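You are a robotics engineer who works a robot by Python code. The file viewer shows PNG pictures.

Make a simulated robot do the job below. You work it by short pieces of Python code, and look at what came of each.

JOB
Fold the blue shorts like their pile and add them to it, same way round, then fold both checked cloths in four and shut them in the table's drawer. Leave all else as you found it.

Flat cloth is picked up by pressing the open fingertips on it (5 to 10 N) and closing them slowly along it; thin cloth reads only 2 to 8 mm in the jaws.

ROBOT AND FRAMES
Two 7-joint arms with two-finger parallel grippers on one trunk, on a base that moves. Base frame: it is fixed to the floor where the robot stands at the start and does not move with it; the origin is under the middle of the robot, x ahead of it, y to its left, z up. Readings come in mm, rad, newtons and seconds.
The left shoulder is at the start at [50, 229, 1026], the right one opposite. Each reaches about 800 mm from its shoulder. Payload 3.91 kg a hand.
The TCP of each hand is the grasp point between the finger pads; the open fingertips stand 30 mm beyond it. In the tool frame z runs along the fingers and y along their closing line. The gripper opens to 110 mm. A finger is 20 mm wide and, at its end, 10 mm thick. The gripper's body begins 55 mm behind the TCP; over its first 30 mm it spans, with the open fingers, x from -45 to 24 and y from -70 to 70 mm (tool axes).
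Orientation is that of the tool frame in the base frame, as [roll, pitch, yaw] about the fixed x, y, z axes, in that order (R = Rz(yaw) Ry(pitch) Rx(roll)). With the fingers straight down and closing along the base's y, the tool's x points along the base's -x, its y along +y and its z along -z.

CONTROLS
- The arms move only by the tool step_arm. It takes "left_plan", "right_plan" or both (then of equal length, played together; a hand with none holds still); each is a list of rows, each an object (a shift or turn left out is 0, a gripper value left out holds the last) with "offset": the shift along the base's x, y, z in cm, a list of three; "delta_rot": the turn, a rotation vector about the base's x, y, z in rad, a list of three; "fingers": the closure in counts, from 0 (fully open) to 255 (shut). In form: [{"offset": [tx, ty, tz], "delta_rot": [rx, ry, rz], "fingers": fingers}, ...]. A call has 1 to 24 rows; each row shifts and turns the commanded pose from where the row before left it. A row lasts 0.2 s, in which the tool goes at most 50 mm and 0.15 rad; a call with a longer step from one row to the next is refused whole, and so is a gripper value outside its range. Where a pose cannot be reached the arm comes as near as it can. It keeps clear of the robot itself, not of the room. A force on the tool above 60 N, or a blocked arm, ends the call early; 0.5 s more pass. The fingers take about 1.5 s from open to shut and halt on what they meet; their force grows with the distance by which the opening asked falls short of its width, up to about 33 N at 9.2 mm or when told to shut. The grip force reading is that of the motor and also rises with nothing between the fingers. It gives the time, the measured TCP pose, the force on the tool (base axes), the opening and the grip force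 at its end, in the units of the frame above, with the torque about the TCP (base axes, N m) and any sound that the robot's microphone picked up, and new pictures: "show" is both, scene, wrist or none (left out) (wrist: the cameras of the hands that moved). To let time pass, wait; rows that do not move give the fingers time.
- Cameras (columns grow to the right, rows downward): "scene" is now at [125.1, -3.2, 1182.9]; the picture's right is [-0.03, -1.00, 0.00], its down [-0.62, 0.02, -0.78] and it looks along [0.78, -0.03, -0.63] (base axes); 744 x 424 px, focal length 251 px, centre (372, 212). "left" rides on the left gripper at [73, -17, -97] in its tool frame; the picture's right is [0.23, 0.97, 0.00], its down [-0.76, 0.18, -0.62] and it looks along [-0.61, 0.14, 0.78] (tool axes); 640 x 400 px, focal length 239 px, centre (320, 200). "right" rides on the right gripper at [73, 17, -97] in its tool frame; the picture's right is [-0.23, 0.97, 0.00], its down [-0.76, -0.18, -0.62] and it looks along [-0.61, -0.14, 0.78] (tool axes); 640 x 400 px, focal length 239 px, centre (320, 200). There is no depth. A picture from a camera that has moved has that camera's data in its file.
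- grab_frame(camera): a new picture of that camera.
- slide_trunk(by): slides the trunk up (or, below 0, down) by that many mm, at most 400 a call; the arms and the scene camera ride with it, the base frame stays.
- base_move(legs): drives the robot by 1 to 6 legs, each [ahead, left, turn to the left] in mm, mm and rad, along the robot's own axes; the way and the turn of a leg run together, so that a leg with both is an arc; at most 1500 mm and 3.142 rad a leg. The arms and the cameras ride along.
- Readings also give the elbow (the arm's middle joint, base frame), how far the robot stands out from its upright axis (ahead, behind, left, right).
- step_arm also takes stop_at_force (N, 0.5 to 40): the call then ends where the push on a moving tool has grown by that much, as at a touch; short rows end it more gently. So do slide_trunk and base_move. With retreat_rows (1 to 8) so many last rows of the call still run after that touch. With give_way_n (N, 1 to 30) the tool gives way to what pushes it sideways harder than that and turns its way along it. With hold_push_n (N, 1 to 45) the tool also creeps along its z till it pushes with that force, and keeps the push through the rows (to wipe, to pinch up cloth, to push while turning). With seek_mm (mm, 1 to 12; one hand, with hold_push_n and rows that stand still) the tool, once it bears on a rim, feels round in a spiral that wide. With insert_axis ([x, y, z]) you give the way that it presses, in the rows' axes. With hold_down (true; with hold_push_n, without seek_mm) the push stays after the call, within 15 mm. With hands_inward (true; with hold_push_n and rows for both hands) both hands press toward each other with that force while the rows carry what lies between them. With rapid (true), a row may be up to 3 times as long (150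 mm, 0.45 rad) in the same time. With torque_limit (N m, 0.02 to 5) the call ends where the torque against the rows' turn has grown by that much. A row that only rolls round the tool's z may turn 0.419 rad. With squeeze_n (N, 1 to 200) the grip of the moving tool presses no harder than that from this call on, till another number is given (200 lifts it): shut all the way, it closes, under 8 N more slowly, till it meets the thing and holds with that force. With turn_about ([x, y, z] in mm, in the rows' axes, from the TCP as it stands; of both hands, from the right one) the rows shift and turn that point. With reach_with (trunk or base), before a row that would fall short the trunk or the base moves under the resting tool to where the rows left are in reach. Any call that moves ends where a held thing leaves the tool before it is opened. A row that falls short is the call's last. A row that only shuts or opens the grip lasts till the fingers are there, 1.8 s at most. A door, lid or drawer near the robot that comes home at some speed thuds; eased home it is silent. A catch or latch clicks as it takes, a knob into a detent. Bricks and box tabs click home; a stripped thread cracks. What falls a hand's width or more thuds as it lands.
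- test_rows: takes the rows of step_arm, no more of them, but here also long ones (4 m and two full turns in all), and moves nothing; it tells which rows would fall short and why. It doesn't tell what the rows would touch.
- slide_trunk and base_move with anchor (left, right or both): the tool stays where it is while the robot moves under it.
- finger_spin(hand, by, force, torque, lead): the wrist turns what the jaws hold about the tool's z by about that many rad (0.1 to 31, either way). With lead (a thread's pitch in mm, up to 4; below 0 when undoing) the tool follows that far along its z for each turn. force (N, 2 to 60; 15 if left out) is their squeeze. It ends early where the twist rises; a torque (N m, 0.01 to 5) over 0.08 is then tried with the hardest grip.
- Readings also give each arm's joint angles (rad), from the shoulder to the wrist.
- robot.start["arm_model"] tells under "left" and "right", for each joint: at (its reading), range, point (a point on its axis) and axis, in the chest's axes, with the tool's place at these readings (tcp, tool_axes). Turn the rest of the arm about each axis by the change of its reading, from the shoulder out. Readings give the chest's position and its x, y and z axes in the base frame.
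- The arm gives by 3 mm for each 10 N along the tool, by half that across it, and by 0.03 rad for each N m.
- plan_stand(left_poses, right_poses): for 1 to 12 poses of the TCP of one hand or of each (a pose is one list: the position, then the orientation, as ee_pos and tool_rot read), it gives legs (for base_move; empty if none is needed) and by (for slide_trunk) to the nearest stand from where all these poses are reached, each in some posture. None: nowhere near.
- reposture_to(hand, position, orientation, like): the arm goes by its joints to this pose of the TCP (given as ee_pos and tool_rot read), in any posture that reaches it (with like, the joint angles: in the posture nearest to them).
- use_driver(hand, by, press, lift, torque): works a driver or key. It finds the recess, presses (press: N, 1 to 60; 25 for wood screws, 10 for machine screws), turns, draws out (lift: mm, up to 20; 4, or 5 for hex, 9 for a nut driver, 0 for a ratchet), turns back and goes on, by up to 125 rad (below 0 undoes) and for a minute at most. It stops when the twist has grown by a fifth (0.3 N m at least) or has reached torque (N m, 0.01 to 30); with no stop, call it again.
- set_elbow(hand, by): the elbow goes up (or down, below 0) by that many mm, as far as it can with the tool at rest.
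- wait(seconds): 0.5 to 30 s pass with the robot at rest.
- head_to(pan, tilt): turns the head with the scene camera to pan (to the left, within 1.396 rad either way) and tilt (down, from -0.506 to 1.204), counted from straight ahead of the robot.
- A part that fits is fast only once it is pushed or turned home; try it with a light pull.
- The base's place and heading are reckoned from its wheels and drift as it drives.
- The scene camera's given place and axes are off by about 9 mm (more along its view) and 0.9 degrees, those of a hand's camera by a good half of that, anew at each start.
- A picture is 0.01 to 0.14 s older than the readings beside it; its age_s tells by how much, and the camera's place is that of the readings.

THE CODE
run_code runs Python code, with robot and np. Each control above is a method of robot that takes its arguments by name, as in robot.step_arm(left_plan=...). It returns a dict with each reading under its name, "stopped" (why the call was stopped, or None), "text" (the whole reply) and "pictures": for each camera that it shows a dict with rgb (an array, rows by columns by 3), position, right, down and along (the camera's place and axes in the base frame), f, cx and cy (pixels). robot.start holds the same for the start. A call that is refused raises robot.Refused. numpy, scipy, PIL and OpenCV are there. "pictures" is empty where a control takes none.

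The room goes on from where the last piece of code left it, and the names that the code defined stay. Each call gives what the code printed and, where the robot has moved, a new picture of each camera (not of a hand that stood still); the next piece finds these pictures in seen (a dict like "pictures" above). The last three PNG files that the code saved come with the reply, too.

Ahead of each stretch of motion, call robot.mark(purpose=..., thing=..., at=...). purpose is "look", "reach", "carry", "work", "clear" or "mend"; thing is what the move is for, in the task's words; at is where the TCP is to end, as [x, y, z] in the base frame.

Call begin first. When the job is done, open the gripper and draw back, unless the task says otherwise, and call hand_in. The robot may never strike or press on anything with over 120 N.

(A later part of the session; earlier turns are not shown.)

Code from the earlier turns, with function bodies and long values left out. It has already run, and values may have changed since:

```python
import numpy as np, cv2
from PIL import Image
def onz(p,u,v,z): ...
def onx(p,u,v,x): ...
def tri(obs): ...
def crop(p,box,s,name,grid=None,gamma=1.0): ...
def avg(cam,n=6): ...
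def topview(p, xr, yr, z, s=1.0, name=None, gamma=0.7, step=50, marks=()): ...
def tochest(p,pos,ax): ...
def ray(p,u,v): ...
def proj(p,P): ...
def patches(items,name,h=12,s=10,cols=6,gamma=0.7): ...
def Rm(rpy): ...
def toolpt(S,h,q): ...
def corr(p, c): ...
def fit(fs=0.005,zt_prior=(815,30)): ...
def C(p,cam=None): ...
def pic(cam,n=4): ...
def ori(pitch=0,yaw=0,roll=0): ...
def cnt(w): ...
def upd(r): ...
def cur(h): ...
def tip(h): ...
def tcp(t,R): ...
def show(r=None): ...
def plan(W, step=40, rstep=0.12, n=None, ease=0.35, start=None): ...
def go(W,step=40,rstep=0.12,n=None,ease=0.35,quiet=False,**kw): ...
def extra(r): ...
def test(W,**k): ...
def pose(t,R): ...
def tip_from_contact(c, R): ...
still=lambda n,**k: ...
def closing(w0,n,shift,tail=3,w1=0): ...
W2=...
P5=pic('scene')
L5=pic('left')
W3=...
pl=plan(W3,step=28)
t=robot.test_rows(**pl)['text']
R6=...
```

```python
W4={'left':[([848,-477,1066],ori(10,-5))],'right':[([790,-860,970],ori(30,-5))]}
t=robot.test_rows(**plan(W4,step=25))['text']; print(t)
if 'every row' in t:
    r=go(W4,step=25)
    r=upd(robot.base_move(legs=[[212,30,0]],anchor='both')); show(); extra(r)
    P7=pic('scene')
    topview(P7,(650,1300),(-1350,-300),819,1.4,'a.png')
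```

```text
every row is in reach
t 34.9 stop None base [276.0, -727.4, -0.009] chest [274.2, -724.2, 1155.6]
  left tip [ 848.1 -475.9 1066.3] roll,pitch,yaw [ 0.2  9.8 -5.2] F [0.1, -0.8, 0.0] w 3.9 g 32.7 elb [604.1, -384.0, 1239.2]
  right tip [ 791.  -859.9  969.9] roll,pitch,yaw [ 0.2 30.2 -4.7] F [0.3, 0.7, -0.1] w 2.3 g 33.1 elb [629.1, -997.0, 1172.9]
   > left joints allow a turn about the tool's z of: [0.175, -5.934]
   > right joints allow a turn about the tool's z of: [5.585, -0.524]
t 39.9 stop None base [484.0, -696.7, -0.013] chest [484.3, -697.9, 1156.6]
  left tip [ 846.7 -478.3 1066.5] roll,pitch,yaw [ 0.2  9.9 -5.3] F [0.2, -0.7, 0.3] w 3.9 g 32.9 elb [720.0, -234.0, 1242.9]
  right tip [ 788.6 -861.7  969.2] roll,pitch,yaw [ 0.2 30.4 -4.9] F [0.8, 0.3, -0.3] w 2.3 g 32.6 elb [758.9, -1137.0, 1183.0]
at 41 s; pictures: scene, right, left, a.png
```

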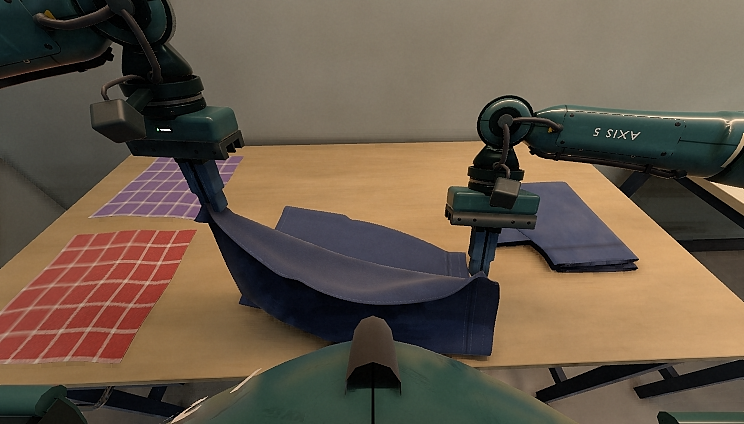

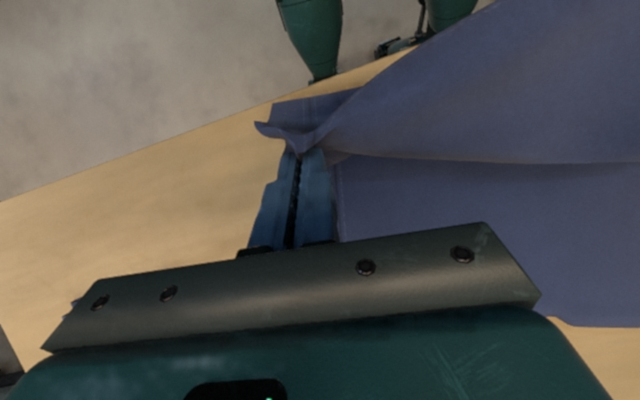

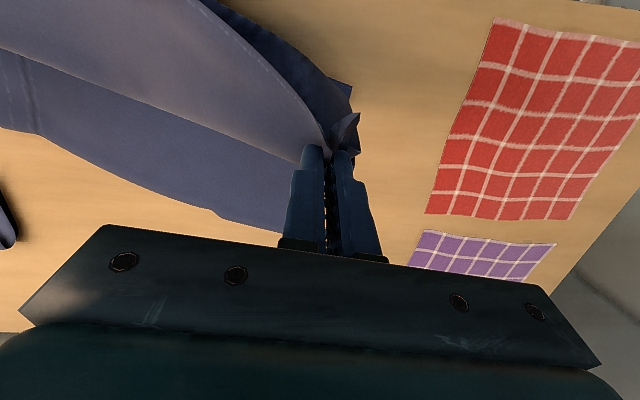

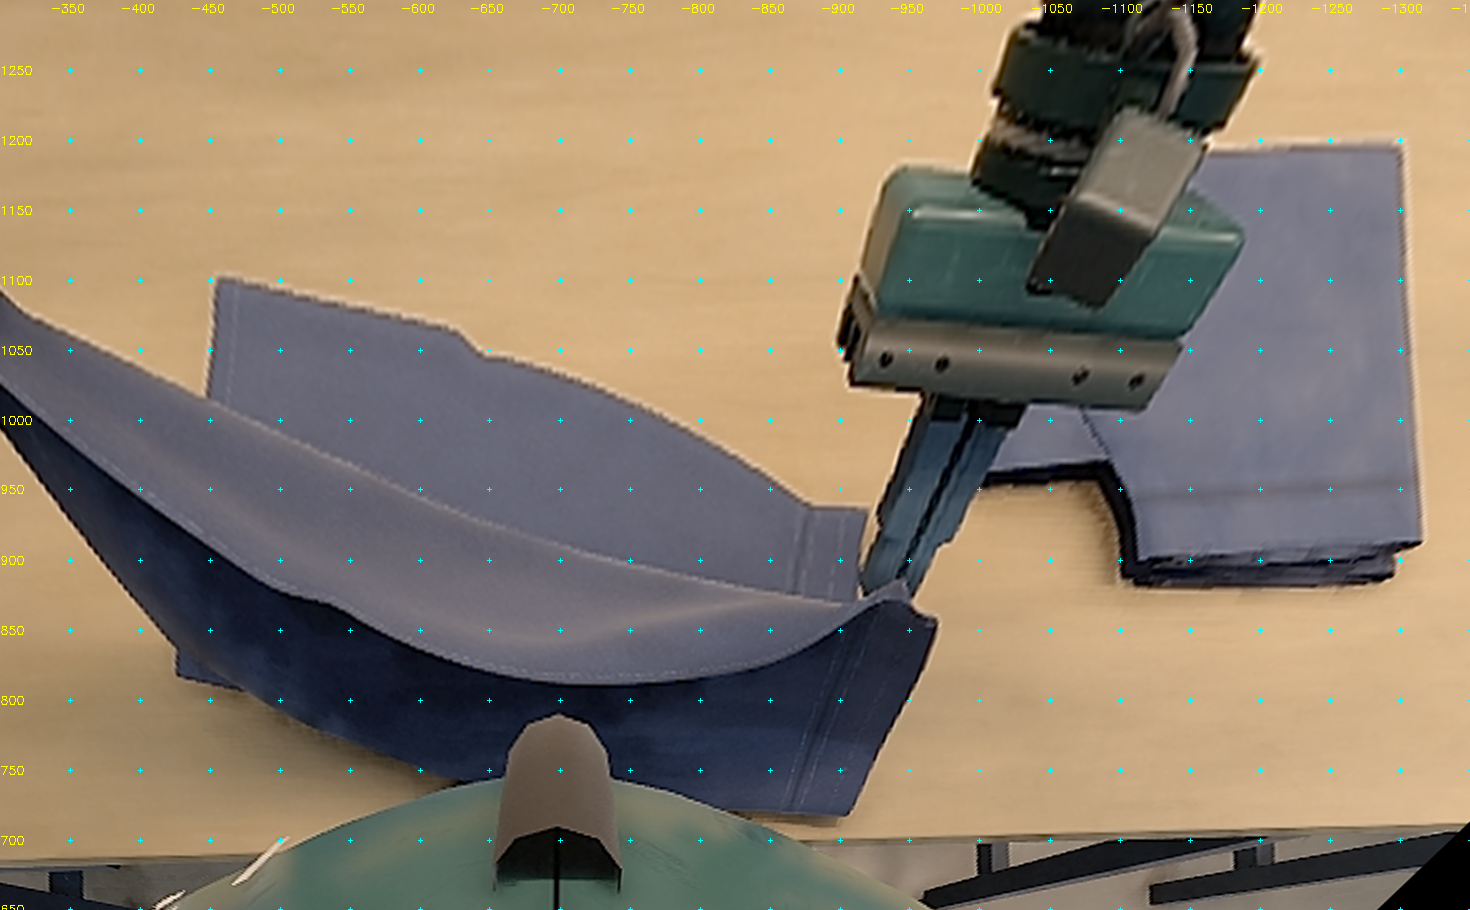

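```python
for thL,thR in((22,48),(18,42),(14,38),(10,34),(6,30)):
    W5={'left':[([965,-488,962],ori(min(thL+4,20),-5)),([1040,-495,875],ori(thL,-5.5)),([1057,-497,842],ori(thL,-5.5))],
        'right':[([852,-866,915],ori((thR+30)/2,-5)),([893,-869,862],ori(thR,-5.5)),([903,-870,842],ori(thR,-5.5))]}
    t=robot.test_rows(**plan(W5,step=28))['text']; print(thL,thR,t)
    if 'every row' in t: break
```

```text
22 48 left hand would fall short: row 14 (row 14: joint 7 at its end (1 is at the shoulder); short by 6.0 mm and 0.0 rad; the last pose is in reach with the trunk moved by -50.0 mm; with reach_with the robot looks for a place from which the rows are in reach)
18 42 every row is in reach
at 41 s; pictures: scene
```

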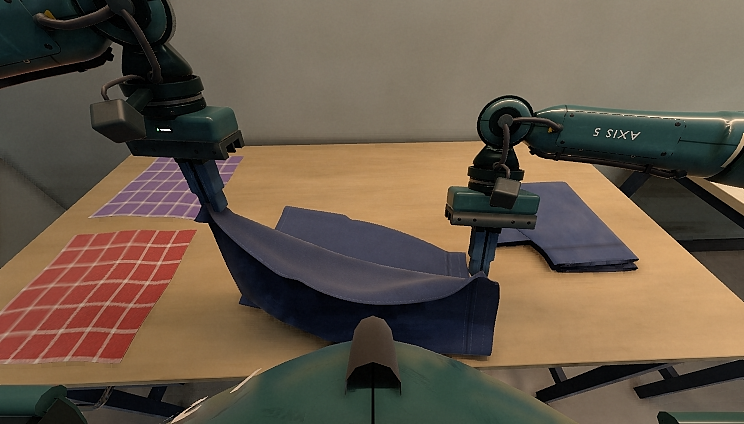

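```python
r=go(W5,step=28)
P8=pic('scene');L8=pic('left');R8=pic('right')
topview(P8,(650,1200),(-1000,-350),822,2,'a.png')
```

```text
t 43.8 stop None base [484.1, -696.7, -0.013] chest [484.4, -697.9, 1156.5]
  left tip [1056.9 -497.   841.8] roll,pitch,yaw [ 0.1 18.1 -5.6] F [-0.4, -0.8, 1.3] w 4.1 g 32.9 elb [842.9, -426.1, 1119.1]
  right tip [ 902.9 -870.5  842. ] roll,pitch,yaw [ 0.1 41.9 -5.5] F [0.3, 0.2, 0.1] w 2.3 g 33.3 elb [814.0, -1045.2, 1102.0]
   > left joints allow a turn about the tool's z of: [0.0, -5.934]
   > right joints allow a turn about the tool's z of: [5.585, -0.524]
at 44 s; pictures: scene, right, left, a.png
```

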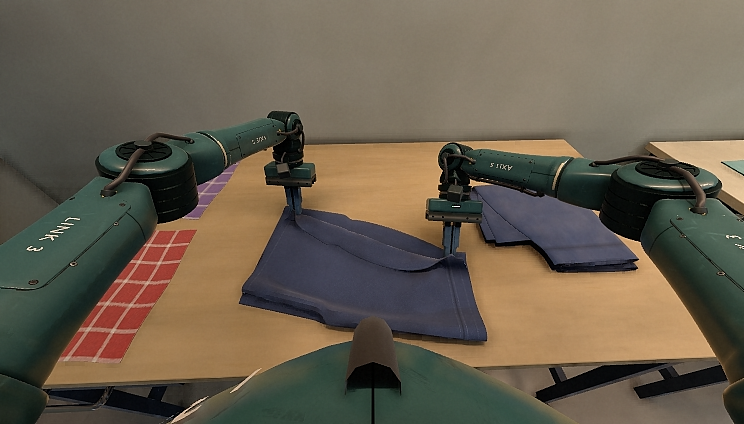

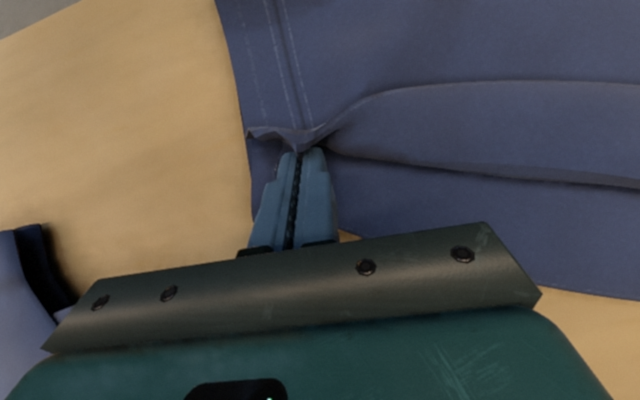

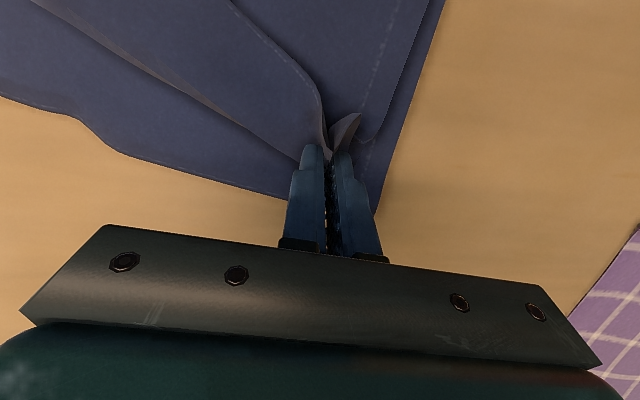

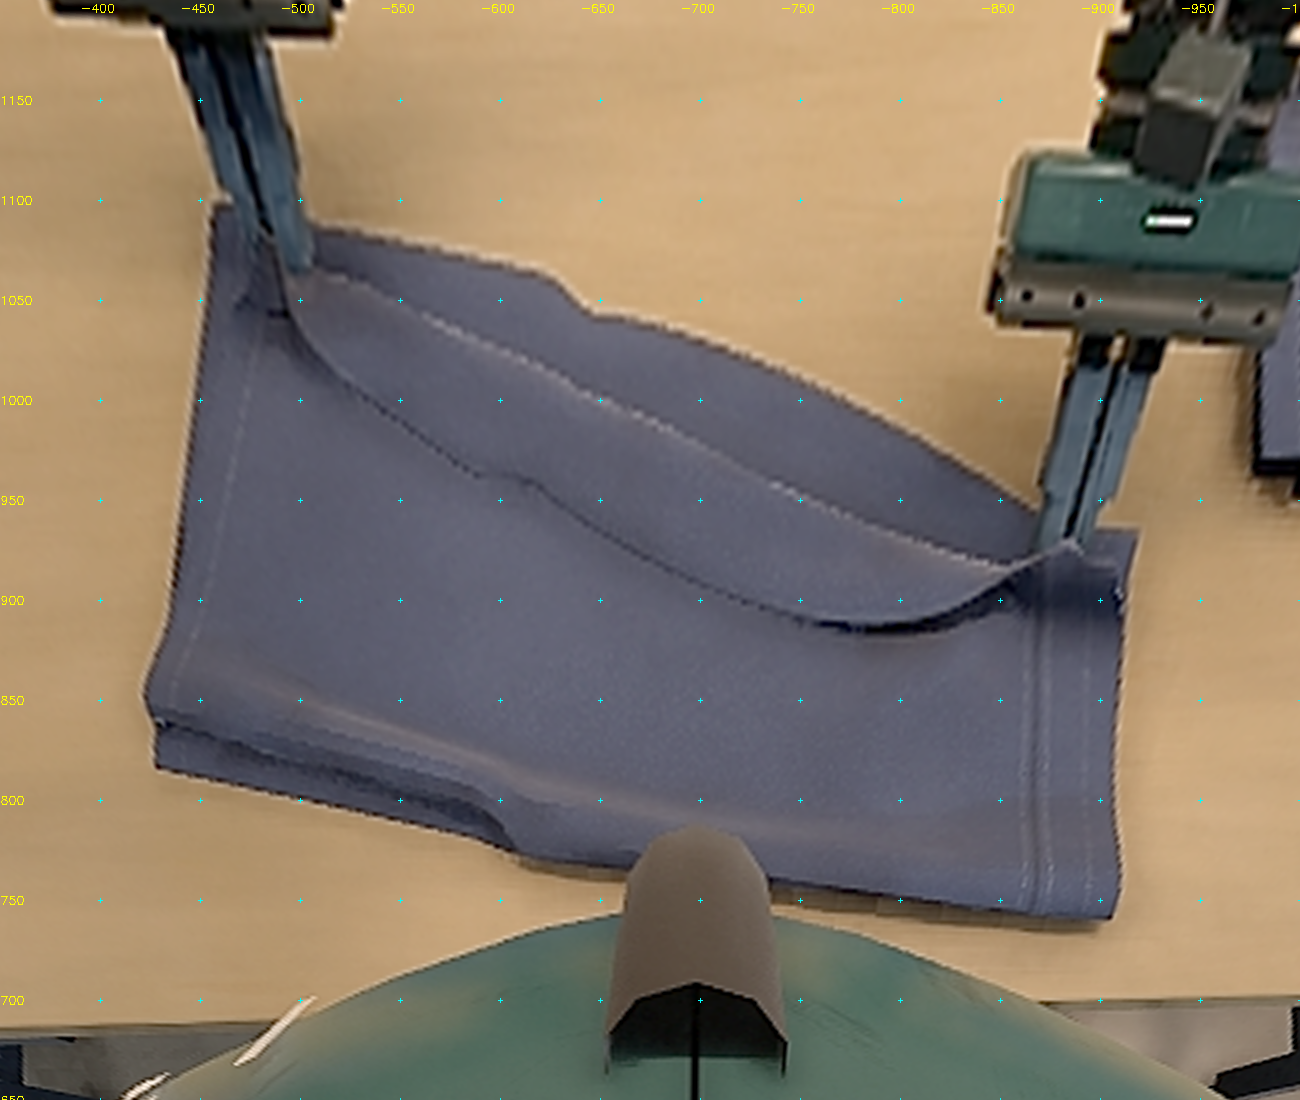

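```python
robot.mark(purpose="clear",thing="blue shorts",at=[1050,-490,930])
W6={'left':[([1057,-490,843],ori(16,-5.5),30),([1060,-484,860],ori(10,-5.5),42),([1050,-484,900],ori(0,-5.5),42)],
    'right':[([905,-877,843],ori(40,-5.5),30),([915,-883,860],ori(32,-5.5),42),([920,-885,900],ori(18,-5.5),42)]}
r=upd(robot.step_arm(left_plan=[dict(offset=[0,.2,0],fingers=cnt(w)) for w in(14,22,30)],right_plan=[dict(offset=[0,-.2,0],fingers=cnt(w)) for w in(14,22,30)]))
r=go({h:W6[h][1:] for h in W6},step=16,rstep=0.1)
P9=pic('scene');L9=pic('left');R9=pic('right')
topview(P9,(650,1200),(-1000,-350),822,2,'a.png')
```

```text
t 47.2 stop None base [484.1, -696.7, -0.013] chest [484.6, -697.8, 1156.8]
  left tip [1049.7 -484.2  900.4] roll,pitch,yaw [-0.  -0.1 -5.4] F [0.0, -0.3, 0.2] w 42.1 g 0.1 elb [807.0, -316.0, 1178.0]
  right tip [ 919.9 -885.6  900.2] roll,pitch,yaw [ 0.1 18.1 -5.5] F [-0.1, 0.0, 0.0] w 42.6 g 0.1 elb [784.8, -1107.0, 1164.9]
   > left joints allow a turn about the tool's z of: [0.349, -5.76]
   > right joints allow a turn about the tool's z of: [5.411, -0.698]
at 47 s; pictures: scene, right, left, a.png
```

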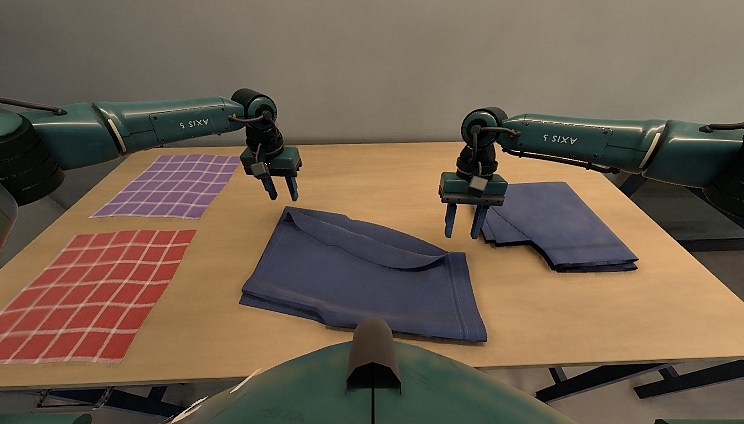

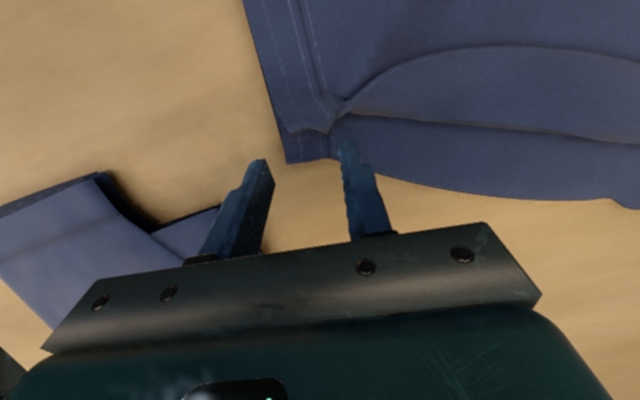

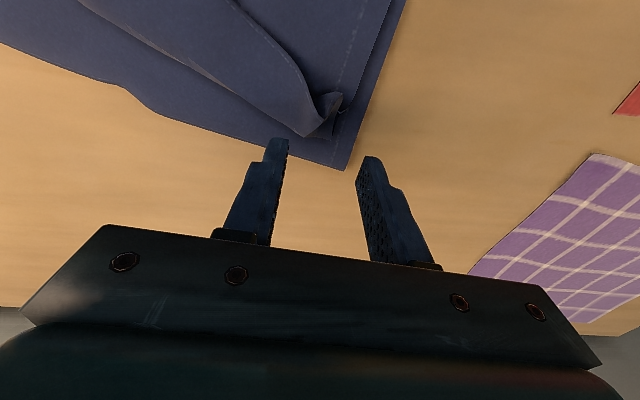

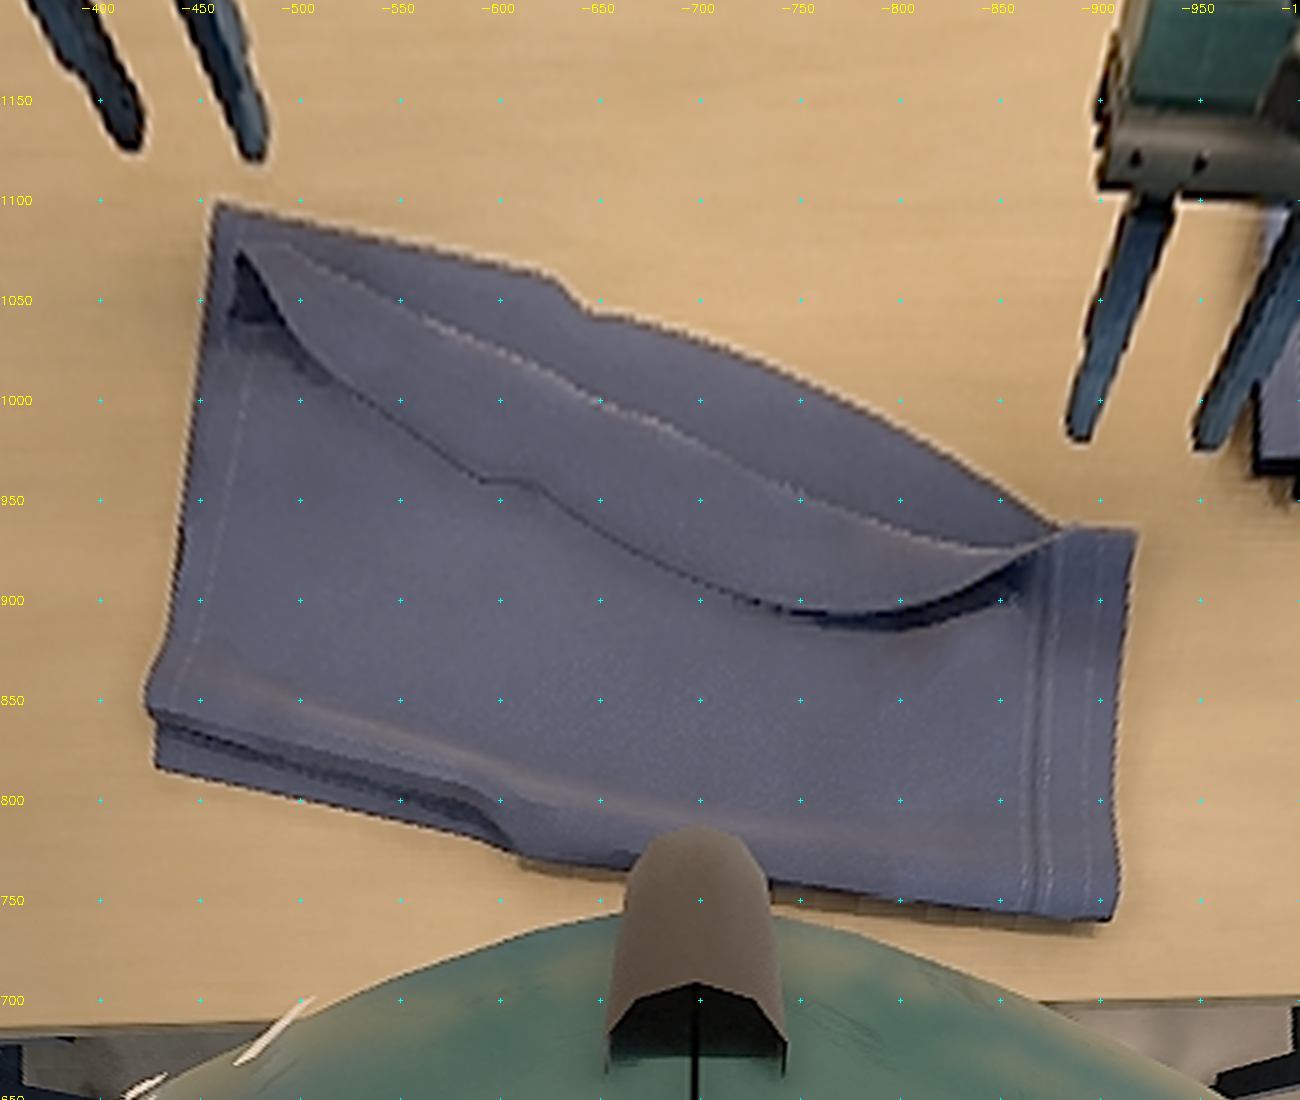

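```python
def multi(ps,xr,yr,z,s,name,**k):
    Image.fromarray(np.vstack([topview(p,xr,yr,z,s,None,**k) for p in ps])).save(name)
multi([P9,R9,L9],(850,1120),(-950,-430),825,2,'a.png',gamma=0.5)
crop(R9,(260,20,640,180),4,'b.png',20,0.5)
crop(P9,(270,195,480,290),7,'c.png',10,0.5)
```

```text
at 47 s; pictures: a.png, b.png, c.png
```

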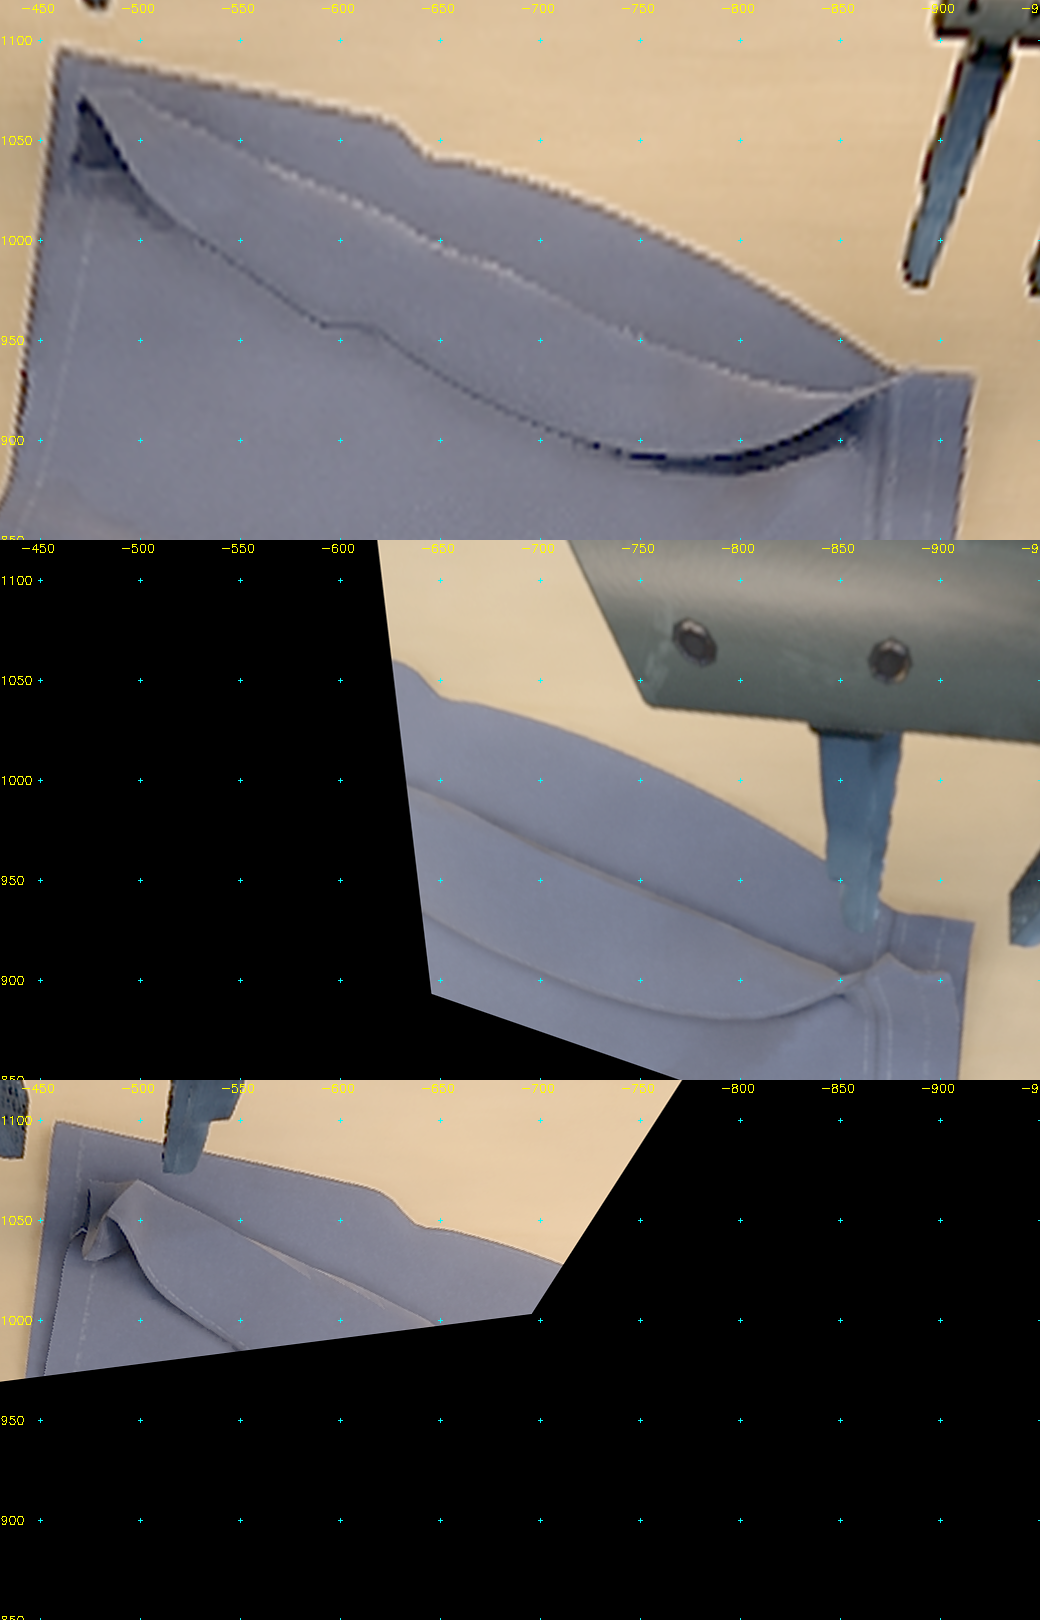

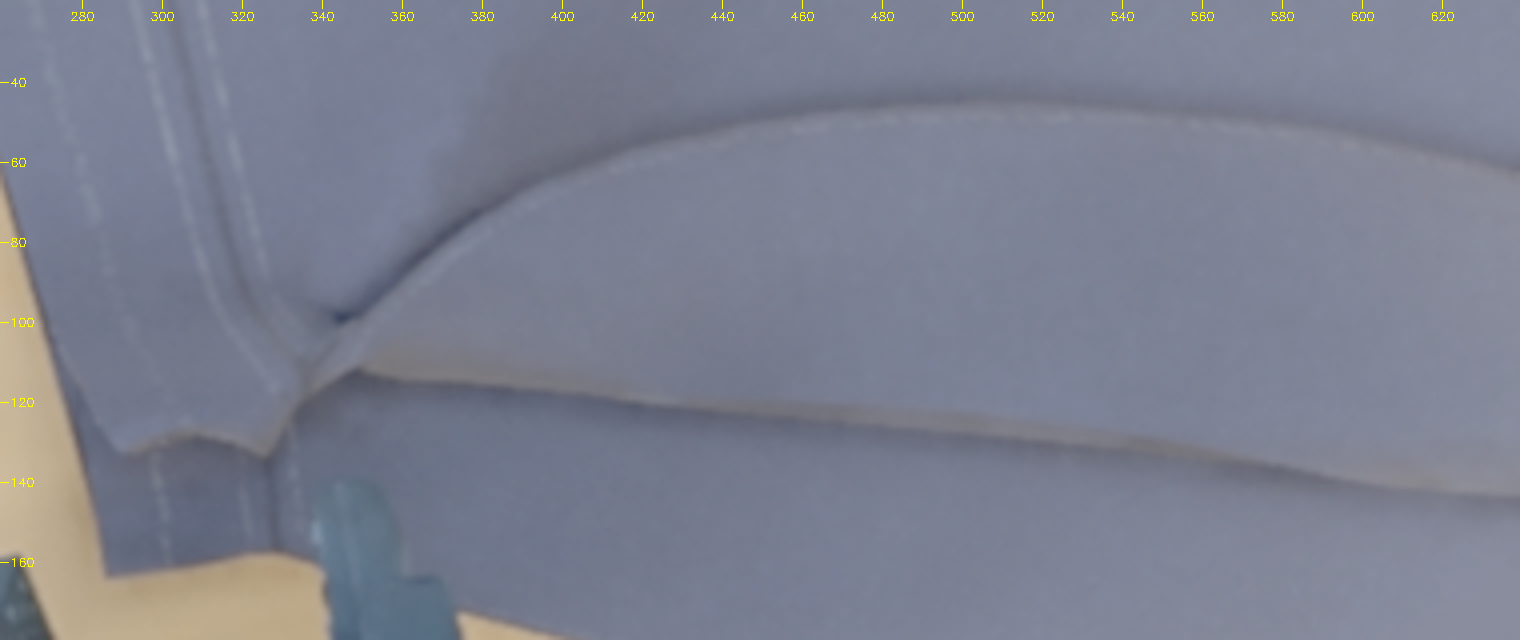

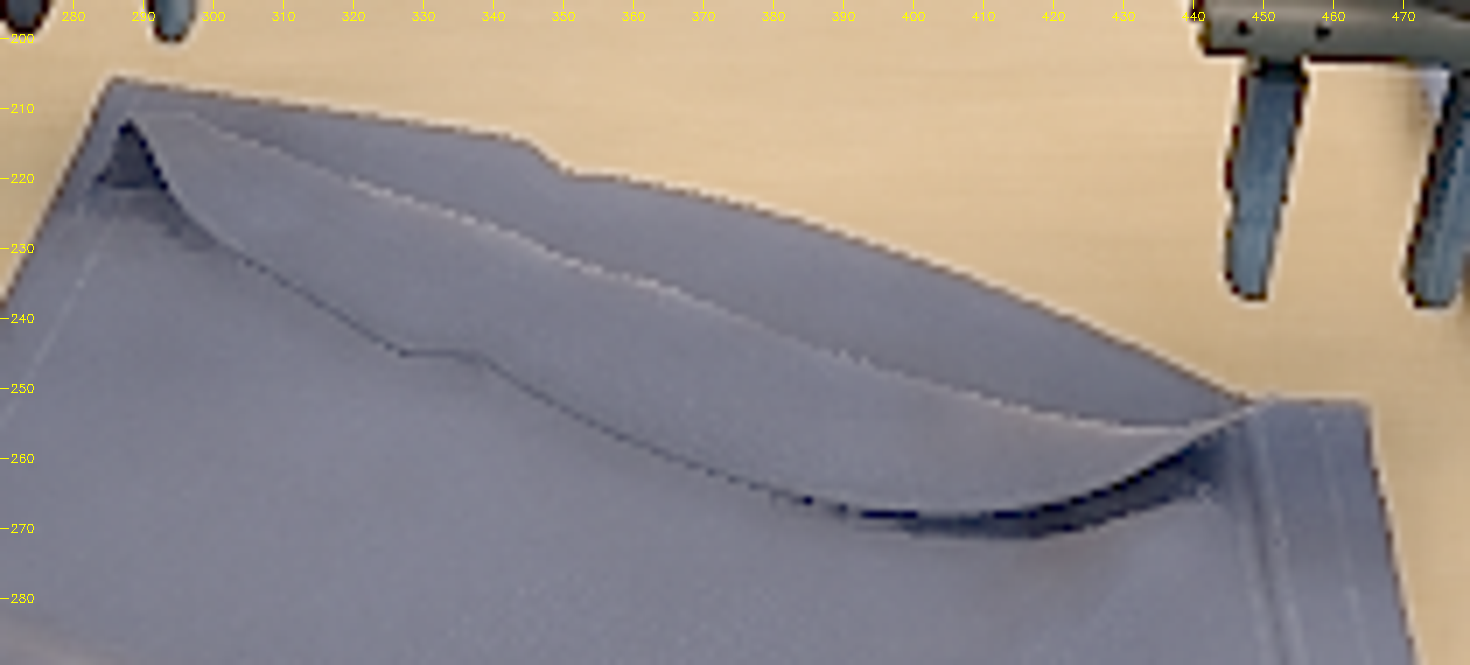

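```python
robot.mark(purpose="mend",thing="blue shorts: brush the curled edge flat",at=[1100,-566,860])
Rb=ori(0,-20)
Wa={'left':[([975,-510,885],ori(0,-15),100),([952,-526,850],Rb,110),([957,-527,831],Rb,110)],
    'right':[([850,-810,885],ori(4,-15),100),([832,-790,850],Rb,110),([837,-791,828],Rb,110)]}
t=robot.test_rows(**plan(Wa,step=25))['text']; print(t)
r=go(Wa,step=22)
P10=pic('scene');L10=pic('left');R10=pic('right')
```

```text
every row is in reach
t 49.6 stop None base [484.1, -696.7, -0.013] chest [484.4, -697.8, 1156.2]
  left tip [ 957.  -526.5  830.8] roll,pitch,yaw [ -0.1   0.2 -20. ] F [0.0, -0.3, 0.1] w 108.3 g 0.1 elb [795.9, -296.9, 1157.0]
  right tip [ 837.  -791.3  827.9] roll,pitch,yaw [ -0.1   0.3 -19.8] F [0.0, 0.3, 0.3] w 108.1 g 0.1 elb [805.0, -1073.8, 1143.9]
   > left joints allow a turn about the tool's z of: [0.524, -5.411]
   > right joints allow a turn about the tool's z of: [4.363, -1.745]
at 50 s; pictures: scene, right, left
```

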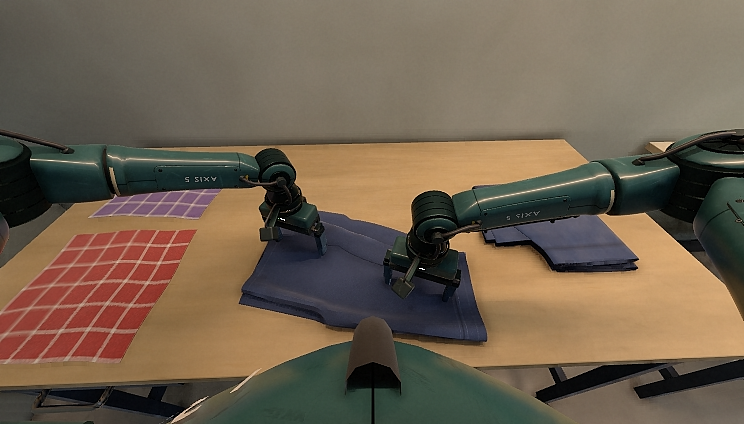

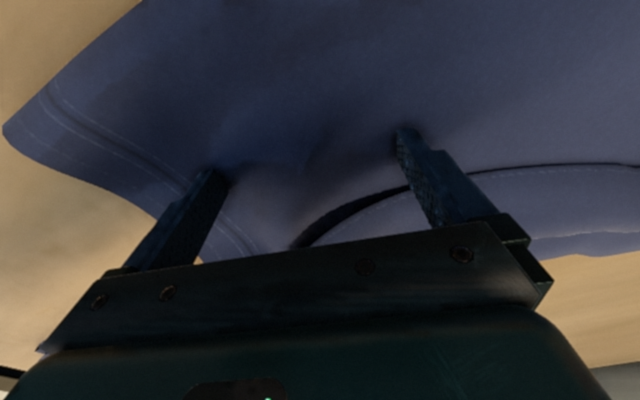

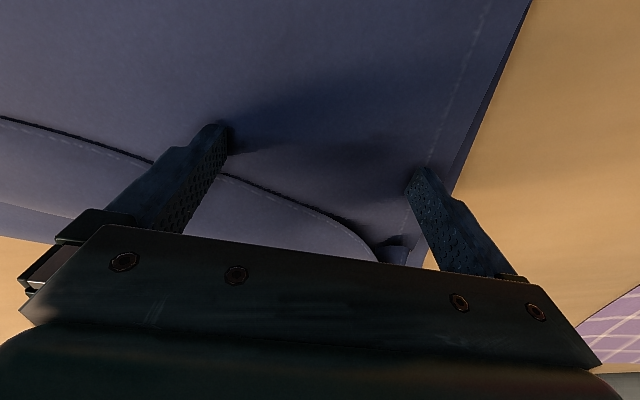

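```python
Wb={'left':[([980,-533,833],Rb),([1042,-551,834],Rb)],'right':[([860,-799,831],Rb),([920,-820,832],Rb)]}
r=go(Wb,step=18)
```

```text
t 51.2 stop None base [484.1, -696.7, -0.013] chest [484.5, -697.8, 1156.2]
  left tip [1041.5 -551.6  833.9] roll,pitch,yaw [ -0.1   0.3 -20.1] F [0.1, -0.3, 0.5] w 108.3 g 0.0 elb [828.2, -360.9, 1142.0]
  right tip [ 920.3 -819.9  832.2] roll,pitch,yaw [  0.1  -0.2 -20.3] F [-0.1, 0.2, 0.3] w 108.1 g 0.1 elb [801.7, -1080.2, 1146.2]
   > left joints allow a turn about the tool's z of: [0.175, -5.76]
   > right joints allow a turn about the tool's z of: [4.538, -1.396]
at 51 s; pictures: scene, right, left
```

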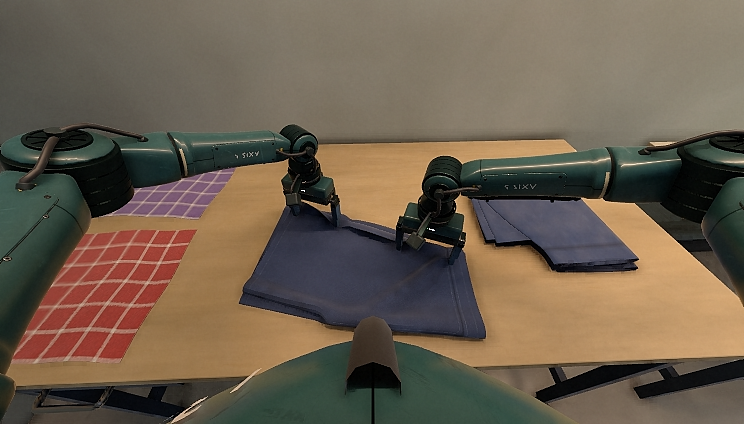

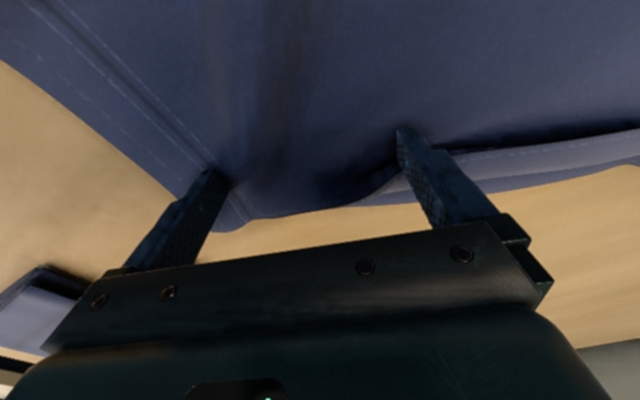

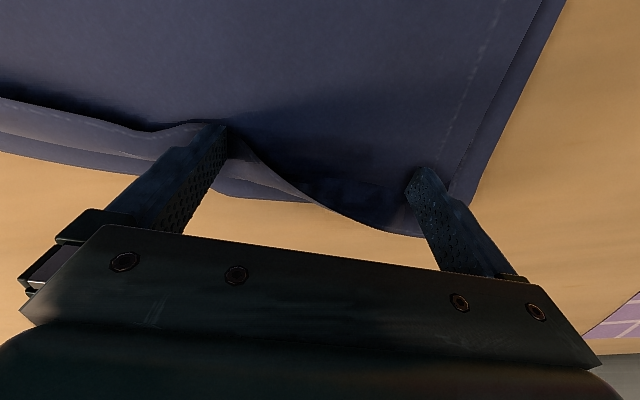

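```python
Wb={'left':[([1095,-568,833],Rb),([1112,-574,836],ori(-5,-20)),([1118,-570,880],ori(-12,-15))],'right':[([975,-838,831],Rb),([1010,-842,834],ori(-5,-20)),([1025,-850,880],ori(-12,-15))]}
t=robot.test_rows(**plan(Wb,step=18))['text']; print(t)
r=go(Wb,step=18)
P11=pic('scene');L11=pic('left');R11=pic('right')
topview(P11,(650,1200),(-1000,-350),825,2,'a.png',gamma=0.5)
```

```text
every row is in reach
t 53.8 stop None base [484.1, -696.7, -0.013] chest [484.6, -697.9, 1156.4]
  left tip [1119.1 -569.2  880.7] roll,pitch,yaw [  0.2 -12.2 -14.8] F [0.3, -0.4, -0.1] w 108.3 g 0.0 elb [835.9, -385.0, 1156.1]
  right tip [1025.  -849.6  880.5] roll,pitch,yaw [ -0.  -12.  -14.9] F [0.2, 0.1, 0.0] w 108.1 g 0.2 elb [806.9, -1071.1, 1172.1]
   > left joints allow a turn about the tool's z of: [0.175, -5.76]
   > right joints allow a turn about the tool's z of: [4.887, -1.047]
at 54 s; pictures: scene, right, left, a.png
```

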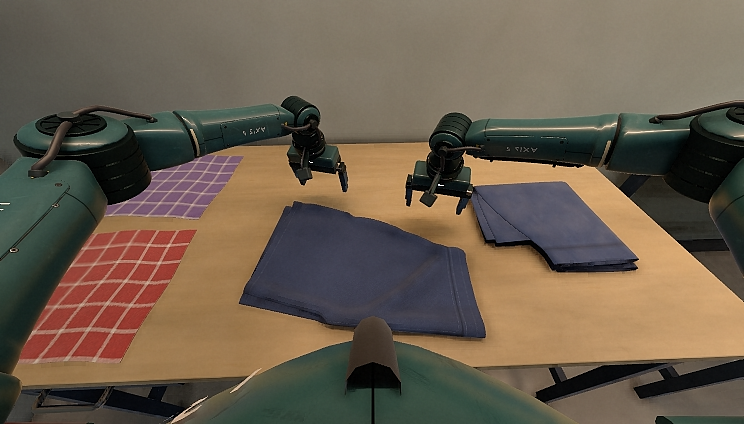

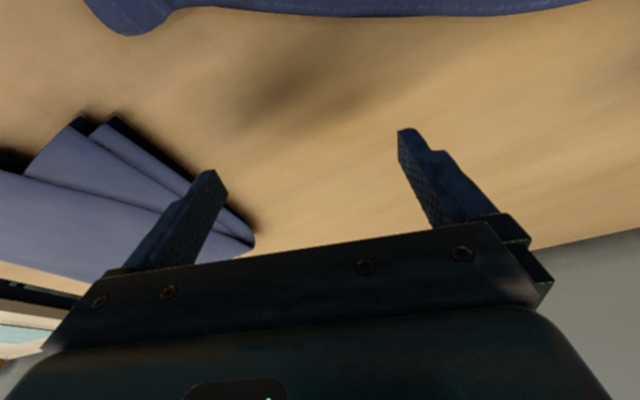

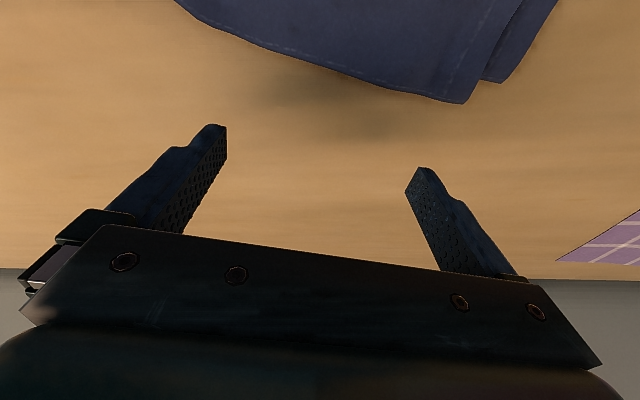

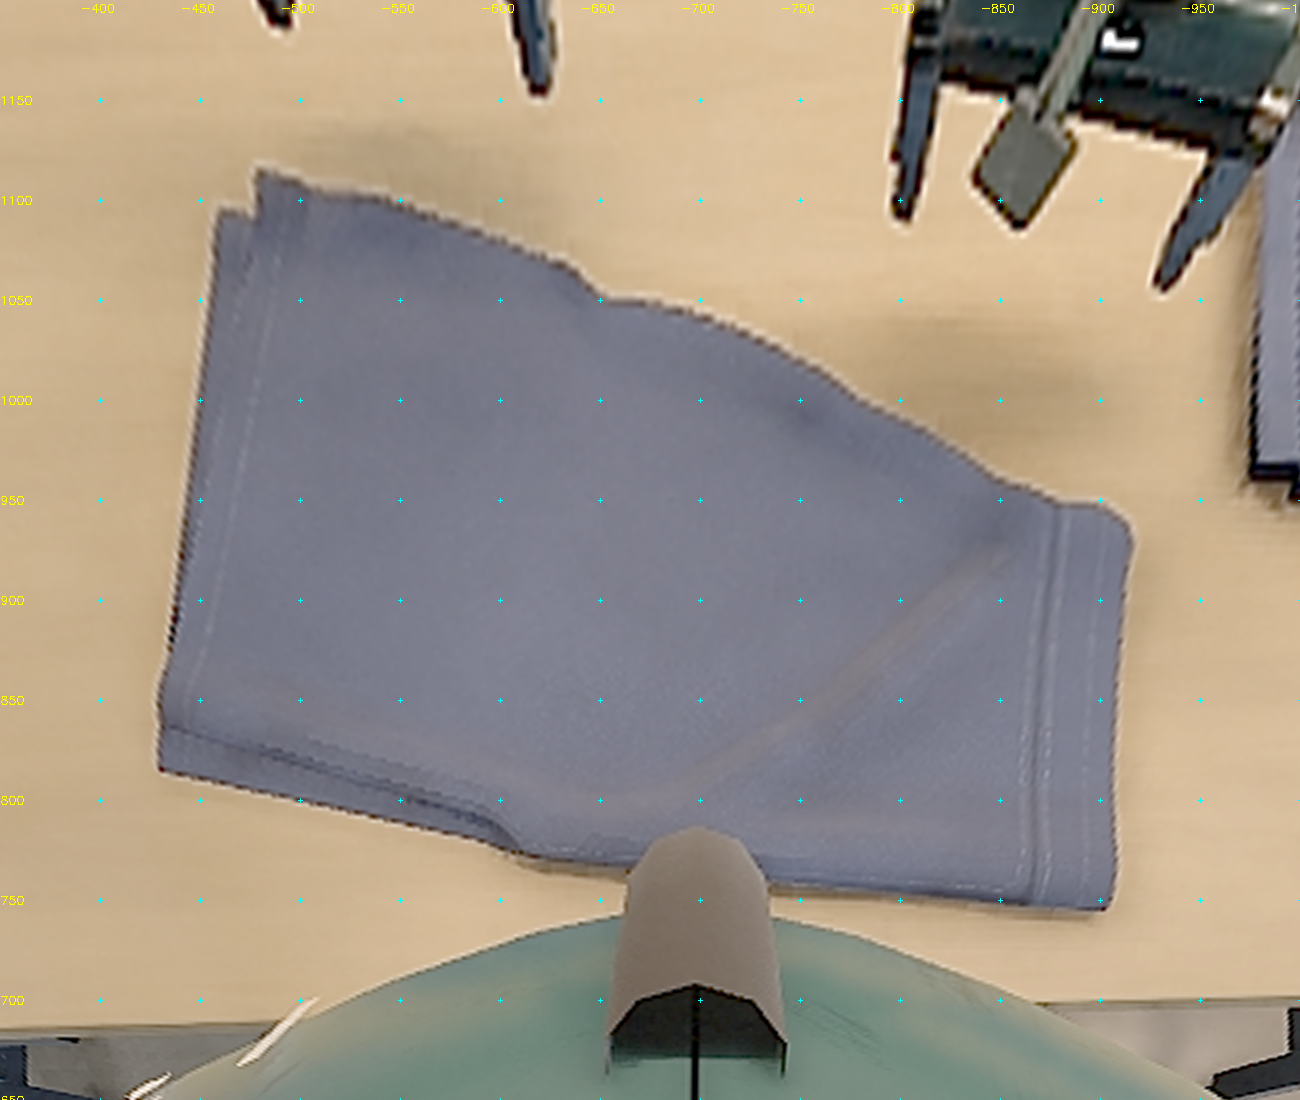

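```python
topview(P11,(830,1230),(-1350,-930),843,2.5,'a.png',gamma=0.5)
crop(P11,(465,170,650,280),8,'b.png',10,0.5)
crop(R11,(0,100,280,290),5,'c.png',20,0.5)
```

```text
at 54 s; pictures: a.png, b.png, c.png
```

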